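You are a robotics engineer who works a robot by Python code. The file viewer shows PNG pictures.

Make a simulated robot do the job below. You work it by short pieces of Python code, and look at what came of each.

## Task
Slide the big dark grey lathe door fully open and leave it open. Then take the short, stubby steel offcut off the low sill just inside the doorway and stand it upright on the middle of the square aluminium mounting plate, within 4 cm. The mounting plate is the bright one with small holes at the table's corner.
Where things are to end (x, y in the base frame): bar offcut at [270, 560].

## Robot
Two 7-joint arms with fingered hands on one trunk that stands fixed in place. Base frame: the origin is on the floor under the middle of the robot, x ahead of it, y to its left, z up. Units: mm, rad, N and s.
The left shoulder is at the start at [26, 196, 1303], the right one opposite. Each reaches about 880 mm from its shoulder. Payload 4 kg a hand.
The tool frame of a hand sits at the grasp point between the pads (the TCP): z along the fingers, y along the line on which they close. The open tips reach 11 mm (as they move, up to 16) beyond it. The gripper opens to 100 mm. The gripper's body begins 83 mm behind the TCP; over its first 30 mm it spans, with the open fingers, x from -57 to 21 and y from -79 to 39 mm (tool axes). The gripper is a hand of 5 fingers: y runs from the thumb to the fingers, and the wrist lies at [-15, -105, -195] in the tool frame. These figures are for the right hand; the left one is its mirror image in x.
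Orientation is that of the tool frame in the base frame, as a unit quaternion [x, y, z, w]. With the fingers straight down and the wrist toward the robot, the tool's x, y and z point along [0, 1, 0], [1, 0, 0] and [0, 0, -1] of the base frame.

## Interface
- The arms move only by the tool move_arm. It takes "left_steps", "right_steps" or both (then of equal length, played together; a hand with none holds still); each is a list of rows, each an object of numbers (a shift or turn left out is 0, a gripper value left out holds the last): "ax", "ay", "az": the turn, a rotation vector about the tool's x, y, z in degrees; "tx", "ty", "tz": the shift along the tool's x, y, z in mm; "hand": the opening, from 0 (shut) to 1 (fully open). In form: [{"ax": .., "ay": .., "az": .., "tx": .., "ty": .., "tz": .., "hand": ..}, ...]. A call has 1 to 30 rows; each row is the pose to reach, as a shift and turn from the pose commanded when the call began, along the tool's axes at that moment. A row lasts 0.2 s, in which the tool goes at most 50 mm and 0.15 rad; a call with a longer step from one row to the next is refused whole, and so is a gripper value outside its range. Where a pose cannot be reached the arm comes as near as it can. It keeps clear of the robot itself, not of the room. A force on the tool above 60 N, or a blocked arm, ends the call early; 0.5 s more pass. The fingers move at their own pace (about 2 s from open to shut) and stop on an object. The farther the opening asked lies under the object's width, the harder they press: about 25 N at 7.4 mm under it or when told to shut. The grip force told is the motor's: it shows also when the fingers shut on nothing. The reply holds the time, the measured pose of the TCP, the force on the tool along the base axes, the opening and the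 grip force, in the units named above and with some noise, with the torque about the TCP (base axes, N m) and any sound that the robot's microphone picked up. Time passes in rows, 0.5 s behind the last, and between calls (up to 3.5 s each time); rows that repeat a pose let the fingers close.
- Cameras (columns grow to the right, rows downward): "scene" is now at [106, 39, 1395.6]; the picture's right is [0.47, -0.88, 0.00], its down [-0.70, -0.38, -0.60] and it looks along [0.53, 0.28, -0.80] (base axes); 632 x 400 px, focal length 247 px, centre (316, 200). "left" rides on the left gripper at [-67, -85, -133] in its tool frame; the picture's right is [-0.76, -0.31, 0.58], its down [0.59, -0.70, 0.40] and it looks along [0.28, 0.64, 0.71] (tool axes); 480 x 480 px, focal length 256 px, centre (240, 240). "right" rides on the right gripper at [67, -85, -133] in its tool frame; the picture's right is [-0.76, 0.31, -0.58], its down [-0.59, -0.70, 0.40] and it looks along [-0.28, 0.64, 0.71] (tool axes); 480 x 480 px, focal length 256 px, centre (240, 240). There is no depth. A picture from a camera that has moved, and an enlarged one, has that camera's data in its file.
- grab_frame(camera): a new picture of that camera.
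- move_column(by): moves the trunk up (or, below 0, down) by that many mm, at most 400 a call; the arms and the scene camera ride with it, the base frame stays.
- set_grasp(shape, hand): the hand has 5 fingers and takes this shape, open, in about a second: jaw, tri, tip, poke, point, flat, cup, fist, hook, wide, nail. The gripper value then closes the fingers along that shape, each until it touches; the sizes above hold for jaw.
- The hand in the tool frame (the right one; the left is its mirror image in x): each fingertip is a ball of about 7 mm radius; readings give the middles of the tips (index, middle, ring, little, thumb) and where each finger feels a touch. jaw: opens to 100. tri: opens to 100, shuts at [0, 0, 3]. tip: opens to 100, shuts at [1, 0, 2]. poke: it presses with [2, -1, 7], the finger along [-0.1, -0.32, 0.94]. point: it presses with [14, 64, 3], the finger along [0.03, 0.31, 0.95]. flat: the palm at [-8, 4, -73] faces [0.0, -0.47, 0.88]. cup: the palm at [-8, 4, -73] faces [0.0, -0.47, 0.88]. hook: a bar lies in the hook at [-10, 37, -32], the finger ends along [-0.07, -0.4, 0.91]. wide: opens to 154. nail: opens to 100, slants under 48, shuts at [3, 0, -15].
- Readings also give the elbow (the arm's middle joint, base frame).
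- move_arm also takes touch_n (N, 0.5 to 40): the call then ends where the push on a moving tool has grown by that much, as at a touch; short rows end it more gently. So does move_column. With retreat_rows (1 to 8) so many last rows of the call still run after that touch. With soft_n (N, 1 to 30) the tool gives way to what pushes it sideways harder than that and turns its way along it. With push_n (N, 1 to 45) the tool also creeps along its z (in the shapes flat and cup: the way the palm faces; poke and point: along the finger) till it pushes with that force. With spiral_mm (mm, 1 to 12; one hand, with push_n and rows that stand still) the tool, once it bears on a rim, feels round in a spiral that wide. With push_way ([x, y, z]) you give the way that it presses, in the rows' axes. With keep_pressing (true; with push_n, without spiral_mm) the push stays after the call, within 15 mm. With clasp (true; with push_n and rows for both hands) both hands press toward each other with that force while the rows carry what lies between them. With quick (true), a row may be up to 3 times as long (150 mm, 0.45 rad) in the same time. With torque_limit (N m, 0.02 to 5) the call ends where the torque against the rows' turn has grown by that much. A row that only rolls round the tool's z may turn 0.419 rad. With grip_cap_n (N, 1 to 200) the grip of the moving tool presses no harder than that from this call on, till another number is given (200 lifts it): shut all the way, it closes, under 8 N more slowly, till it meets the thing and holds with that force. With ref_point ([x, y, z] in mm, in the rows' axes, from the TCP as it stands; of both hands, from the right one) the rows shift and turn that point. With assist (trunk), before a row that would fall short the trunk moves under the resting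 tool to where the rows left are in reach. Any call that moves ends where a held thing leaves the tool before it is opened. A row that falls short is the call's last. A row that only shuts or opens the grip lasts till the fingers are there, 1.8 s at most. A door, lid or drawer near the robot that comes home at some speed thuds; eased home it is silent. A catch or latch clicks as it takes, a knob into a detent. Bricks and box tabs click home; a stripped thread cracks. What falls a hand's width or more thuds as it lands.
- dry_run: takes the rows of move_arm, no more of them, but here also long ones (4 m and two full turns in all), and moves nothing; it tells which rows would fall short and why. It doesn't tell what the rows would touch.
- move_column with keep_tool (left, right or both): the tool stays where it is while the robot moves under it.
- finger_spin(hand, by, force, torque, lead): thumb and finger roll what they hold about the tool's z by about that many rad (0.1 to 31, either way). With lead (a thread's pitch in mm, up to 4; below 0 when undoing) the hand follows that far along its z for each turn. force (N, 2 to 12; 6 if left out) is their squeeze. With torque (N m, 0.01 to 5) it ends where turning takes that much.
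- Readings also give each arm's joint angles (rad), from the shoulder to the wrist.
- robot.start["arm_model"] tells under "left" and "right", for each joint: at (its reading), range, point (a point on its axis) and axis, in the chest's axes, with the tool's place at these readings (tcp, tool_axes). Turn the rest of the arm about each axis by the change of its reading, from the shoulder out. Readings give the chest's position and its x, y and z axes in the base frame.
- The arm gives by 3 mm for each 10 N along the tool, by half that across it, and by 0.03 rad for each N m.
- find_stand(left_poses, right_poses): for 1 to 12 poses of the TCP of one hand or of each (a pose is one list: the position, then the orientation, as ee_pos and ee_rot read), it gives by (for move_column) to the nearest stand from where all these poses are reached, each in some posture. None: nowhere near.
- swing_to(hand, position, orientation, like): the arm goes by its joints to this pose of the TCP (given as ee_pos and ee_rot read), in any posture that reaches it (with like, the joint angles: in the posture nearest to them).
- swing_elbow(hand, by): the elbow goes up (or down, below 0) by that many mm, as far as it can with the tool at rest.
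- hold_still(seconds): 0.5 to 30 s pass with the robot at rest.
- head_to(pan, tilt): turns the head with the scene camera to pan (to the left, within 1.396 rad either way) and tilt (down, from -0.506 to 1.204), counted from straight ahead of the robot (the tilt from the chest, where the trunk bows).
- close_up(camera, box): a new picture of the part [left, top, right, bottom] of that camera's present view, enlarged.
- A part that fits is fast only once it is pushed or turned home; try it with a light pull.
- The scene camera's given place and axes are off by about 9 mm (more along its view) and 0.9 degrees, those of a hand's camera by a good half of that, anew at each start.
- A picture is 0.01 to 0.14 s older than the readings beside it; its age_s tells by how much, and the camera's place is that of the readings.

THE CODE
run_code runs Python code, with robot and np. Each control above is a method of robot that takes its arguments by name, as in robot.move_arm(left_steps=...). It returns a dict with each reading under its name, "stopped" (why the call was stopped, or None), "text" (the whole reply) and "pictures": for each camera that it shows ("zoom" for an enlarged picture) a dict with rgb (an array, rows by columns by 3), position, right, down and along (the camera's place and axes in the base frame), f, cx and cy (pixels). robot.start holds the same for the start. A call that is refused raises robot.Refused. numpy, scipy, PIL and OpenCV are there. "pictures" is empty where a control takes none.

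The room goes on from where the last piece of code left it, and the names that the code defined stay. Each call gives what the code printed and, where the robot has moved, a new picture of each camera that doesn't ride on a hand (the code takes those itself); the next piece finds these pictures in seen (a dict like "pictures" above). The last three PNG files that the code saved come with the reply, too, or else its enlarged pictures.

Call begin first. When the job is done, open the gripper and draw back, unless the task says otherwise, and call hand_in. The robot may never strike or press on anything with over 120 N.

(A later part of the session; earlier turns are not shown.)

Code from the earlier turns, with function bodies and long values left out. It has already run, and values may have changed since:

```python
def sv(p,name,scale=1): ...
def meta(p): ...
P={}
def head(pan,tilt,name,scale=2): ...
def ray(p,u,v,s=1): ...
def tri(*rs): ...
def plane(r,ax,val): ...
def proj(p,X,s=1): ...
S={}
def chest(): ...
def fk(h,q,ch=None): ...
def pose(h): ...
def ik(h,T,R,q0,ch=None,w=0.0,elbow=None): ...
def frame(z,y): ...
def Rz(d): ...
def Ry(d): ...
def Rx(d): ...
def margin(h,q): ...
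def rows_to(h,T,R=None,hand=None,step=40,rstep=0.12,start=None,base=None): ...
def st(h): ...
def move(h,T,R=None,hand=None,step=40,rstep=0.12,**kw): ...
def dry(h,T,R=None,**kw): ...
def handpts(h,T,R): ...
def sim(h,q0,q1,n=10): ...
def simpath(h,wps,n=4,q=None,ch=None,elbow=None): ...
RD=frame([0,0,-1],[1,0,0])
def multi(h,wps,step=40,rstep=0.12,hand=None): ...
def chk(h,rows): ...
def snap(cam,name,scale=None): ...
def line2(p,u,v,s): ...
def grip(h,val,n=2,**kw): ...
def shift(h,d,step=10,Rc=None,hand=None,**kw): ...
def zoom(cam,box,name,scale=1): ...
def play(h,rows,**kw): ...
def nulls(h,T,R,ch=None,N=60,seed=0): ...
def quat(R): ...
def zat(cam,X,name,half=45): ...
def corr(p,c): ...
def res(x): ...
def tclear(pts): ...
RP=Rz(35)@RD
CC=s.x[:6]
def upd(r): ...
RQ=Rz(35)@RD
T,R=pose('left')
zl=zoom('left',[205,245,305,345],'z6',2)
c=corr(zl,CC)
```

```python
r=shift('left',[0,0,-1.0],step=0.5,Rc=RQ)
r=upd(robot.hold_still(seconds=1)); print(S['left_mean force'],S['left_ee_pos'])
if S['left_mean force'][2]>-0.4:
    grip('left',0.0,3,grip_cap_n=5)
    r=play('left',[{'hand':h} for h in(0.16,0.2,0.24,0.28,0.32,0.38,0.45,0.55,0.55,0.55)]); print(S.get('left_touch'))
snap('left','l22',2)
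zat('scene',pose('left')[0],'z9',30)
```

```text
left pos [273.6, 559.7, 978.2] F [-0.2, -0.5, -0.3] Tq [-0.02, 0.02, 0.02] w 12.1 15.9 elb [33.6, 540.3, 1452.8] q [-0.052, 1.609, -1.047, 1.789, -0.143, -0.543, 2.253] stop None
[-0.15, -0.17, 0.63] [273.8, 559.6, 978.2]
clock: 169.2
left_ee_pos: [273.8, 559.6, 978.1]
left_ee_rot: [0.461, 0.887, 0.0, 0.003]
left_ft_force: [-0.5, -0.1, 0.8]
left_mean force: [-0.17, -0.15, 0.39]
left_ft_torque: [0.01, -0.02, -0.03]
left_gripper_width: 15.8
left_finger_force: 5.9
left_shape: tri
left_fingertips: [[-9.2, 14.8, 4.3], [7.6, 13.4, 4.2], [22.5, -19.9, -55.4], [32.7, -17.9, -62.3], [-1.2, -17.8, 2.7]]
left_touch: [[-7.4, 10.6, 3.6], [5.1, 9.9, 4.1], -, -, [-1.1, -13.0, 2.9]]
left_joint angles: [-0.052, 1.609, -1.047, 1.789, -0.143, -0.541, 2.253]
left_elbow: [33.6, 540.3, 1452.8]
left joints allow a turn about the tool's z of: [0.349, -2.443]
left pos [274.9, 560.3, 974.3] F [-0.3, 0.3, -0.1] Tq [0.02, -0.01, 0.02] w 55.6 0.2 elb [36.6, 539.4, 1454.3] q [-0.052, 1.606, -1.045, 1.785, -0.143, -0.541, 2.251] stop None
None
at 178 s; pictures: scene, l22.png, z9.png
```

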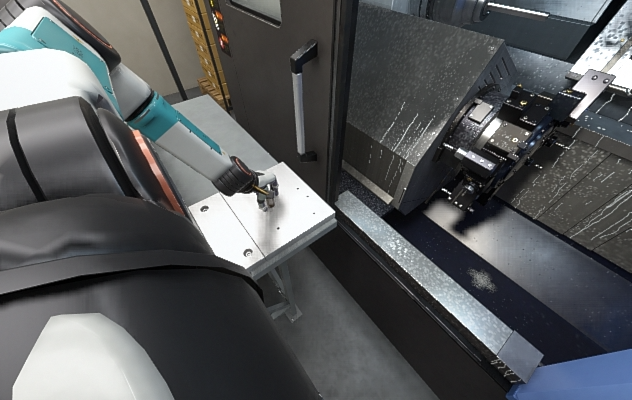

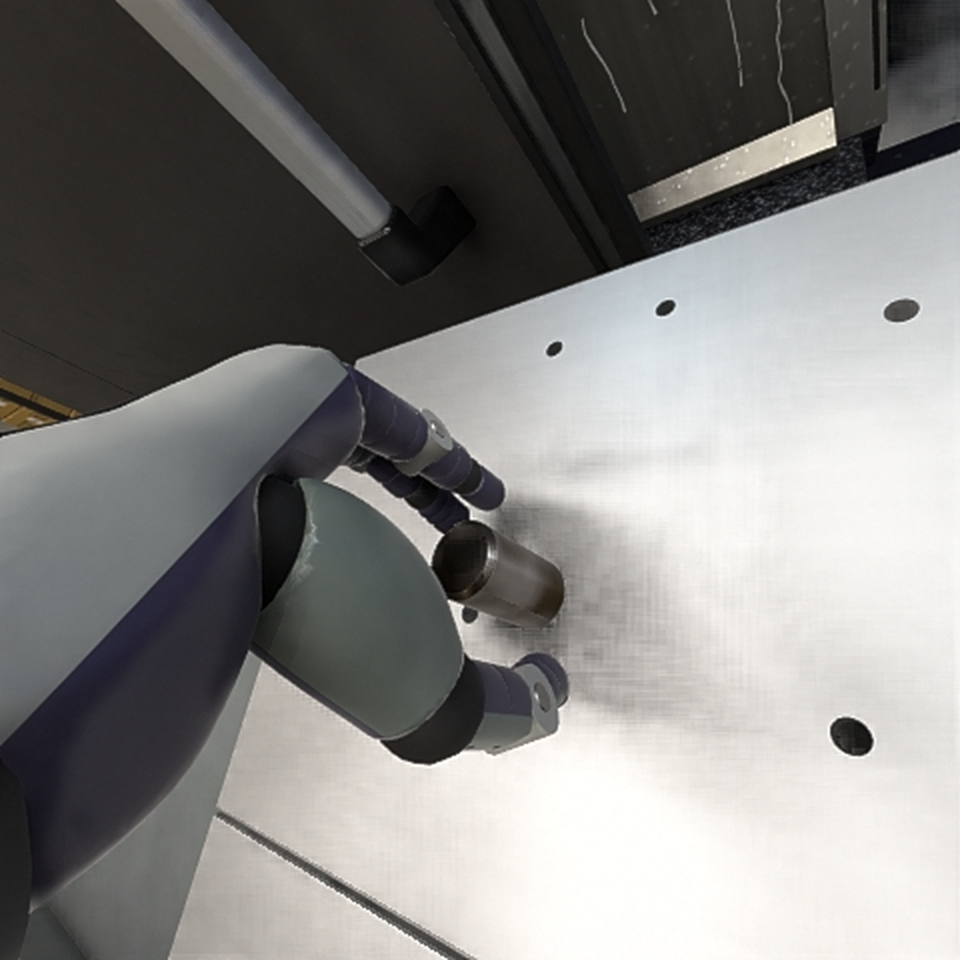

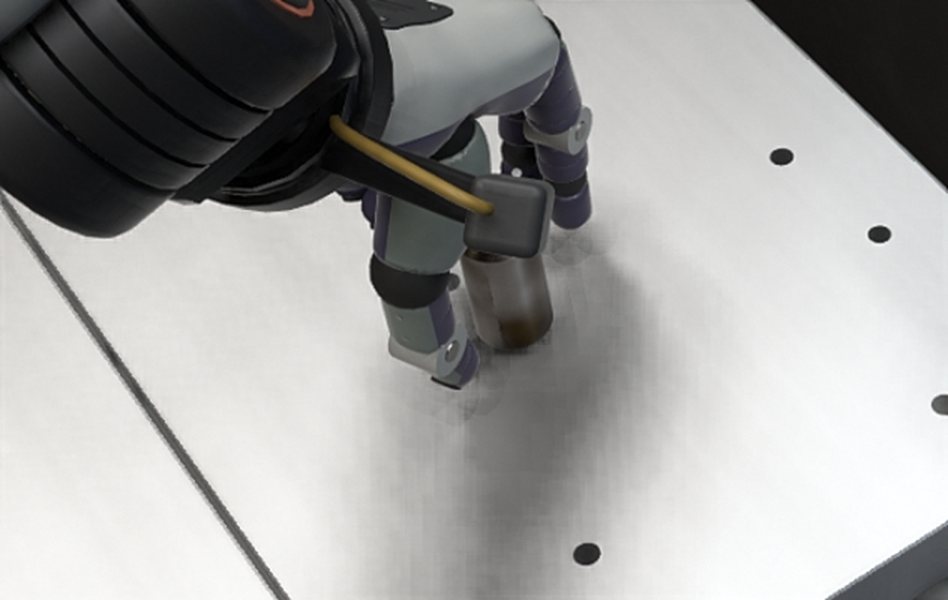

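```python
shift('left',[0,0,90],step=8,Rc=RQ)
pa=zat('left',[274,560,985],'za2')
move('left',[300,480,1150],RQ,hand=1.0,step=20)
move('left',[330,400,1200],RQ,hand=1.0,step=20)
pb=snap('left','l23',2)
head(0.35,0.85,'s19')
print(proj(corr(pa,CC),[274,560,993],1.5),proj(corr(pb,CC),[274,560,993],2),S['chest position'])
print('handle now',proj(P['s19'],[490,675,1271],2),'handle at stop',proj(P['s13'],[490,675,1271],2))
```

```text
left pos [272.6, 558.9, 1063.9] F [0.1, 0.5, -0.5] Tq [0.01, -0.01, 0.0] w 55.6 0.1 elb [40.8, 534.0, 1543.2] q [-0.016, 1.874, -1.065, 1.997, -0.063, -0.518, 2.304] stop None
left pos [299.6, 480.0, 1151.0] F [0.4, 0.4, -0.2] Tq [-0.01, -0.03, -0.01] w 99.8 0.0 elb [56.1, 504.8, 1619.7] q [-0.087, 2.086, -0.812, 2.307, 0.262, -0.686, 2.185] stop None
["left joints allow a turn about the tool's z of: [6.283, -1.745]"]
left pos [329.9, 401.3, 1201.0] F [0.0, 0.6, 0.4] Tq [0.0, -0.05, 0.01] w 99.8 0.1 elb [83.9, 488.6, 1642.1] q [-0.194, 2.171, -0.461, 2.473, 0.552, -0.869, 2.147] stop None
["left joints allow a turn about the tool's z of: [6.283, -1.396]"]
s19 {'position': array([ 108.2,   29.6, 1566.3]), 'right': array([ 0.34, -0.94, -0.  ]), 'down': array([-0.71, -0.26, -0.66]), 'along': array([ 0.62,  0.23, -0.75]), 'f': 247.1, 'cx': 316.0, 'cy': 200.0, 'age_s': 0.034}
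[359.19 333.78] [462.42 711.69] [-0.2, 0.0, 1468.1]
handle now [243.55 202.05] handle at stop [248.07 210.32]
at 185 s; pictures: scene, za2.png, l23.png, s19.png
```

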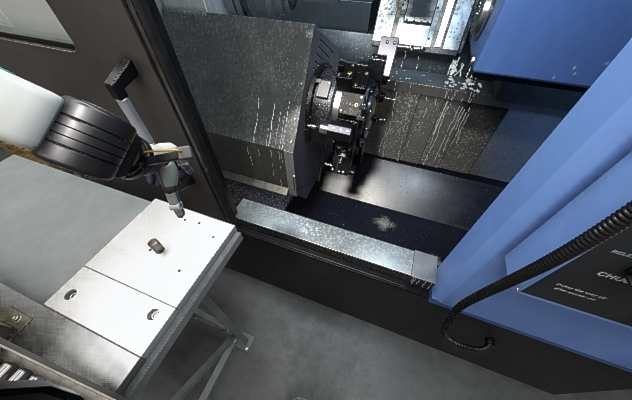

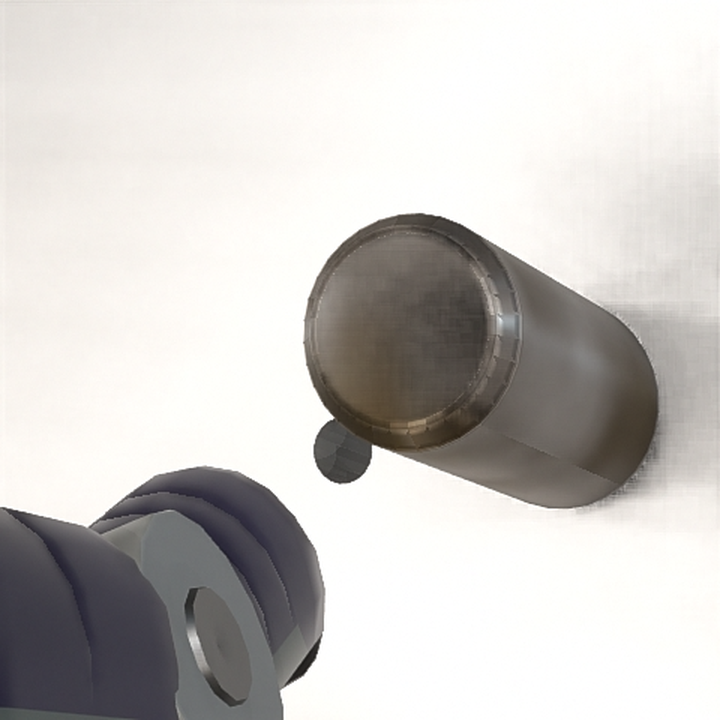

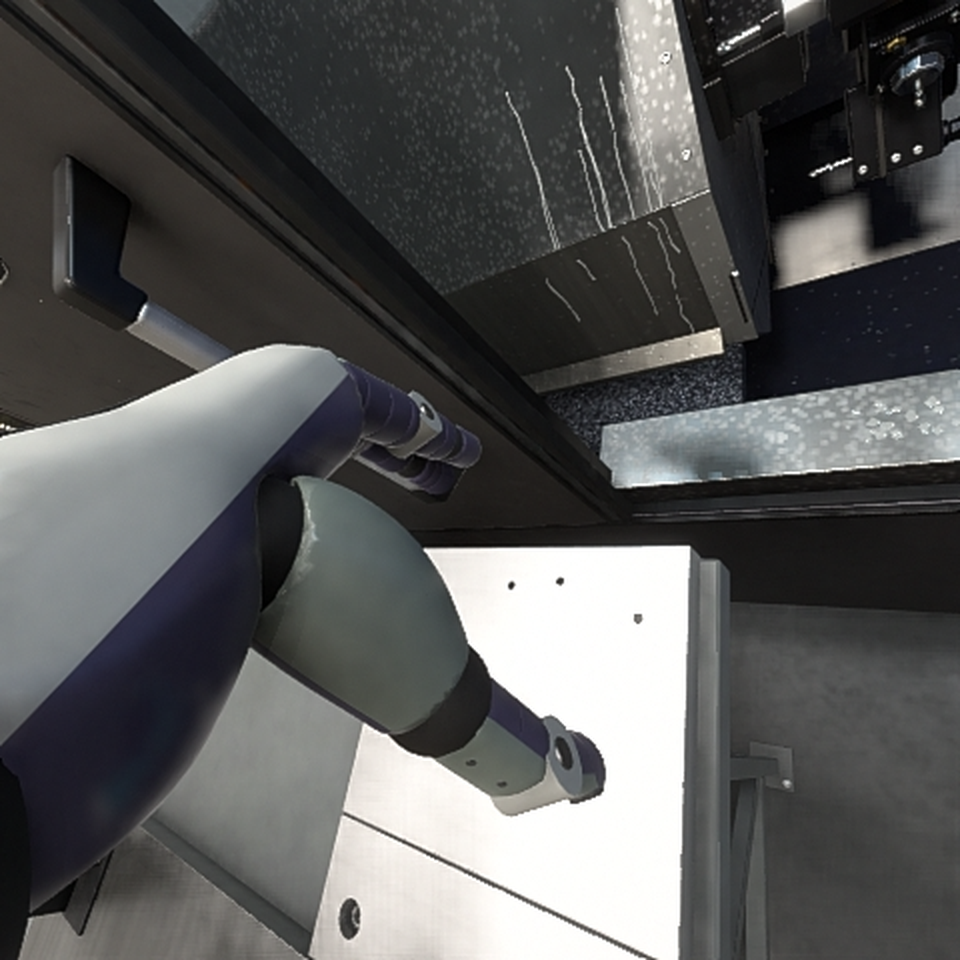

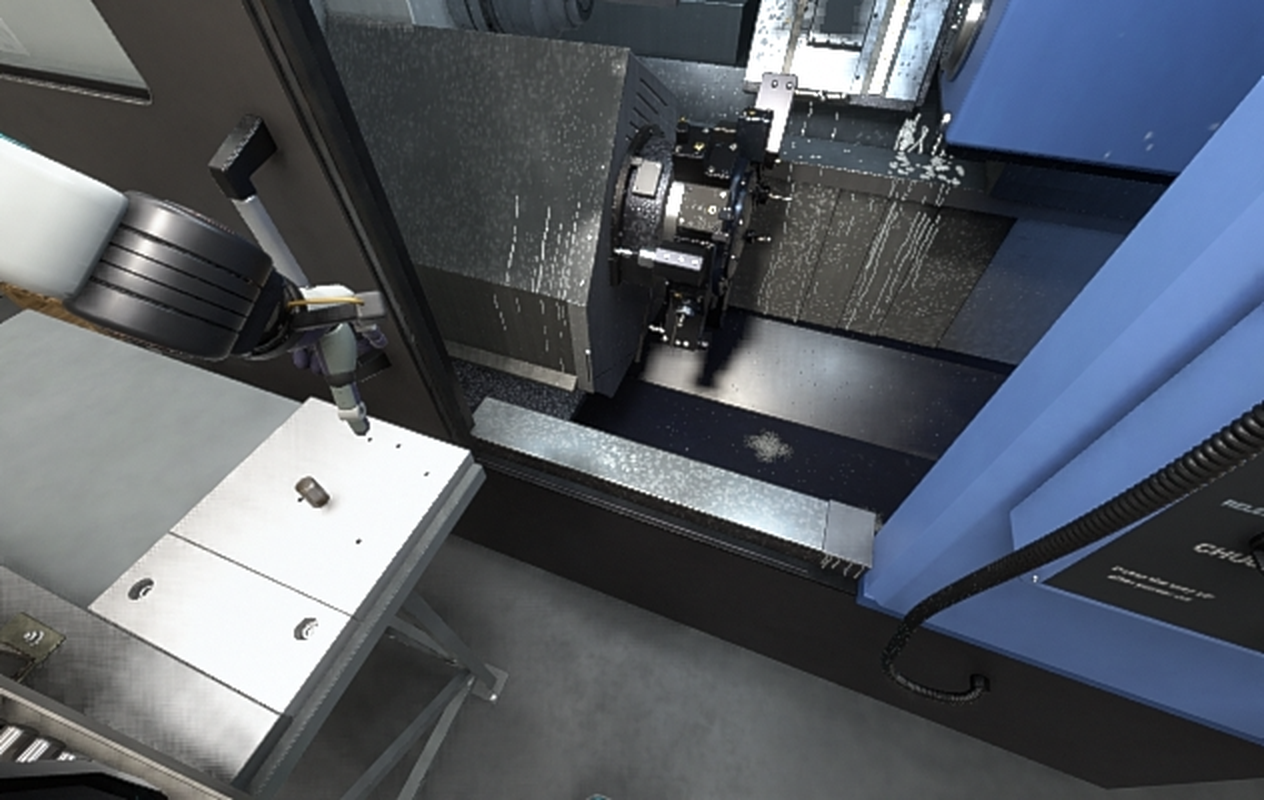

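```python
print('offcut top',plane(ray(corr(pa,CC),401,328,1.5),2,992),tri(ray(corr(pa,CC),401,328,1.5),ray(corr(P['l22'],CC),461,556,2),ray(P['s19'],306,486,2)))
cs=[plane(ray(corr(P[n],CC),u,v,2),2,948) for n,u,v in(('l23',691,546),('l23',343,813),('l21',431,413))]; print(cs,'middle',(cs[0]+cs[1])/2)
upd(robot.hold_still(seconds=2)); st('left'); st('right')
head(-0.35,0.65,'s20',1.5); head(0.5,0.85,'s21',1.5)
```

```text
offcut top [275.16 555.72 992.  ] (array([ 275.98,  548.84, 1004.08]), [3.0, 3.7, 6.6])
[array([419.9 , 410.09, 948.  ]), array([162.99, 709.61, 948.  ]), array([421.02, 716.55, 948.  ])] middle [291.45 559.85 948.  ]
left pos [330.3, 401.1, 1200.7] F [0.0, 0.3, 0.3] Tq [0.03, -0.01, 0.02] w 99.8 0.2 elb [80.7, 486.0, 1641.7] q [-0.192, 2.168, -0.461, 2.473, 0.548, -0.869, 2.147] stop None
right pos [251.4, -364.0, 1584.4] F [-0.1, -0.8, 0.4] Tq [0.02, 0.01, -0.02] w 100.1 0.0 elb [42.7, -533.8, 1522.0] q [2.751, 1.484, -1.564, 2.087, -1.23, 2.012, -2.456] stop None
s20 {'position': array([ 118. ,  -33.4, 1585. ]), 'right': array([-0.34, -0.94,  0.  ]), 'down': array([-0.57,  0.21, -0.8 ]), 'along': array([ 0.75, -0.27, -0.6 ]), 'f': 247.1, 'cx': 316.0, 'cy': 200.0, 'age_s': 0.031}
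s21 {'position': array([ 102.8,   41.5, 1566.3]), 'right': array([ 0.48, -0.88, -0.  ]), 'down': array([-0.66, -0.36, -0.66]), 'along': array([ 0.58,  0.32, -0.75]), 'f': 247.1, 'cx': 316.0, 'cy': 200.0, 'age_s': 0.031}
at 190 s; pictures: scene, s20.png, s21.png
```

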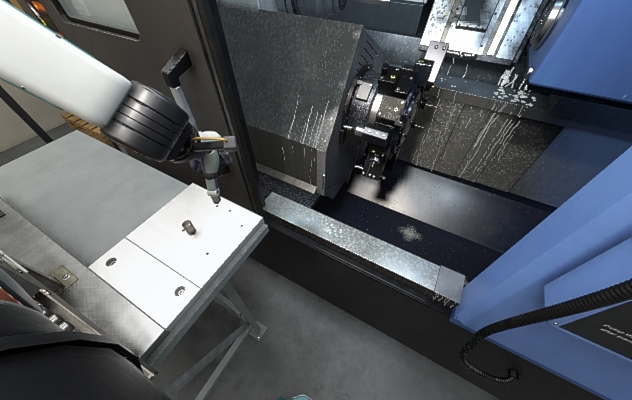

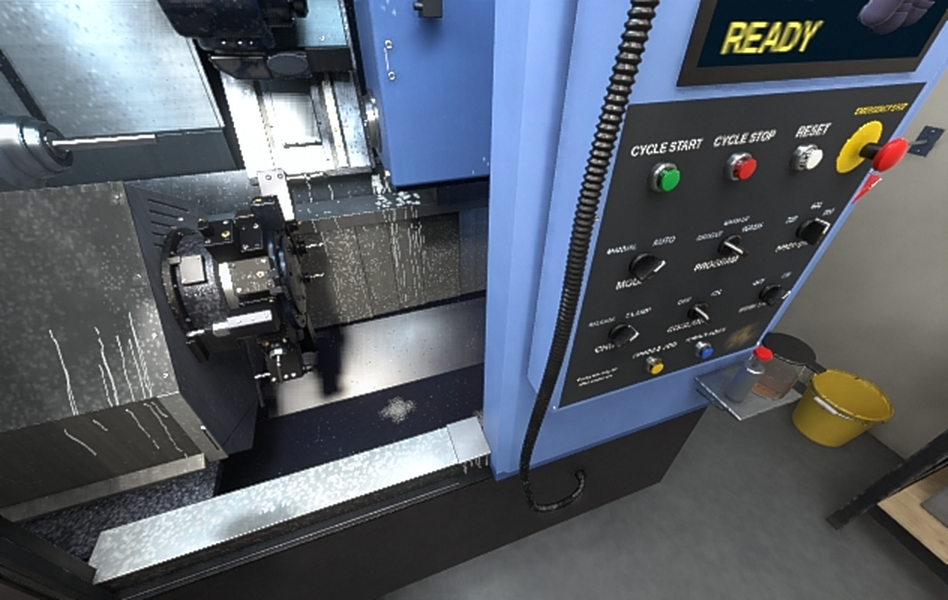

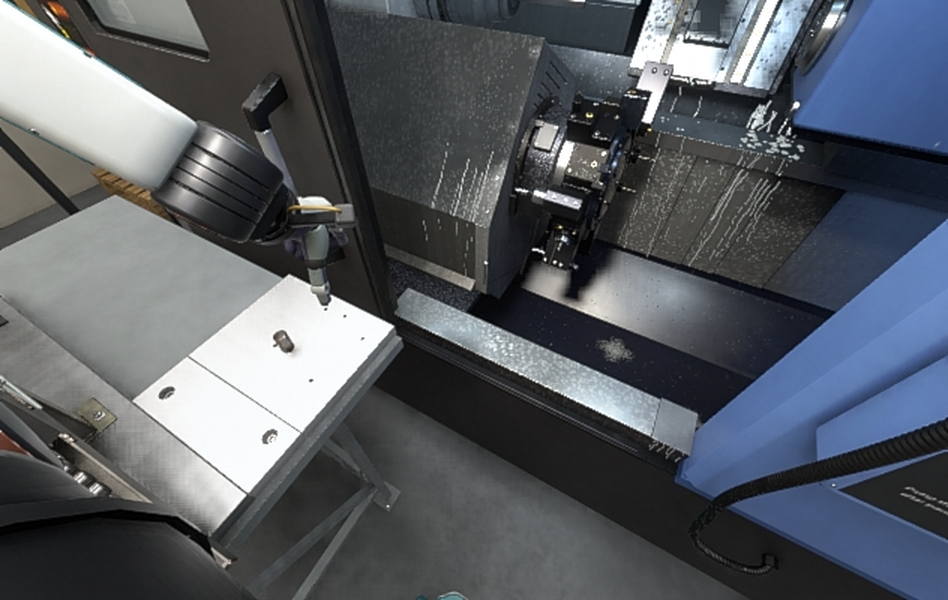

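Request:
hand_in()

```text
Handed in.
```

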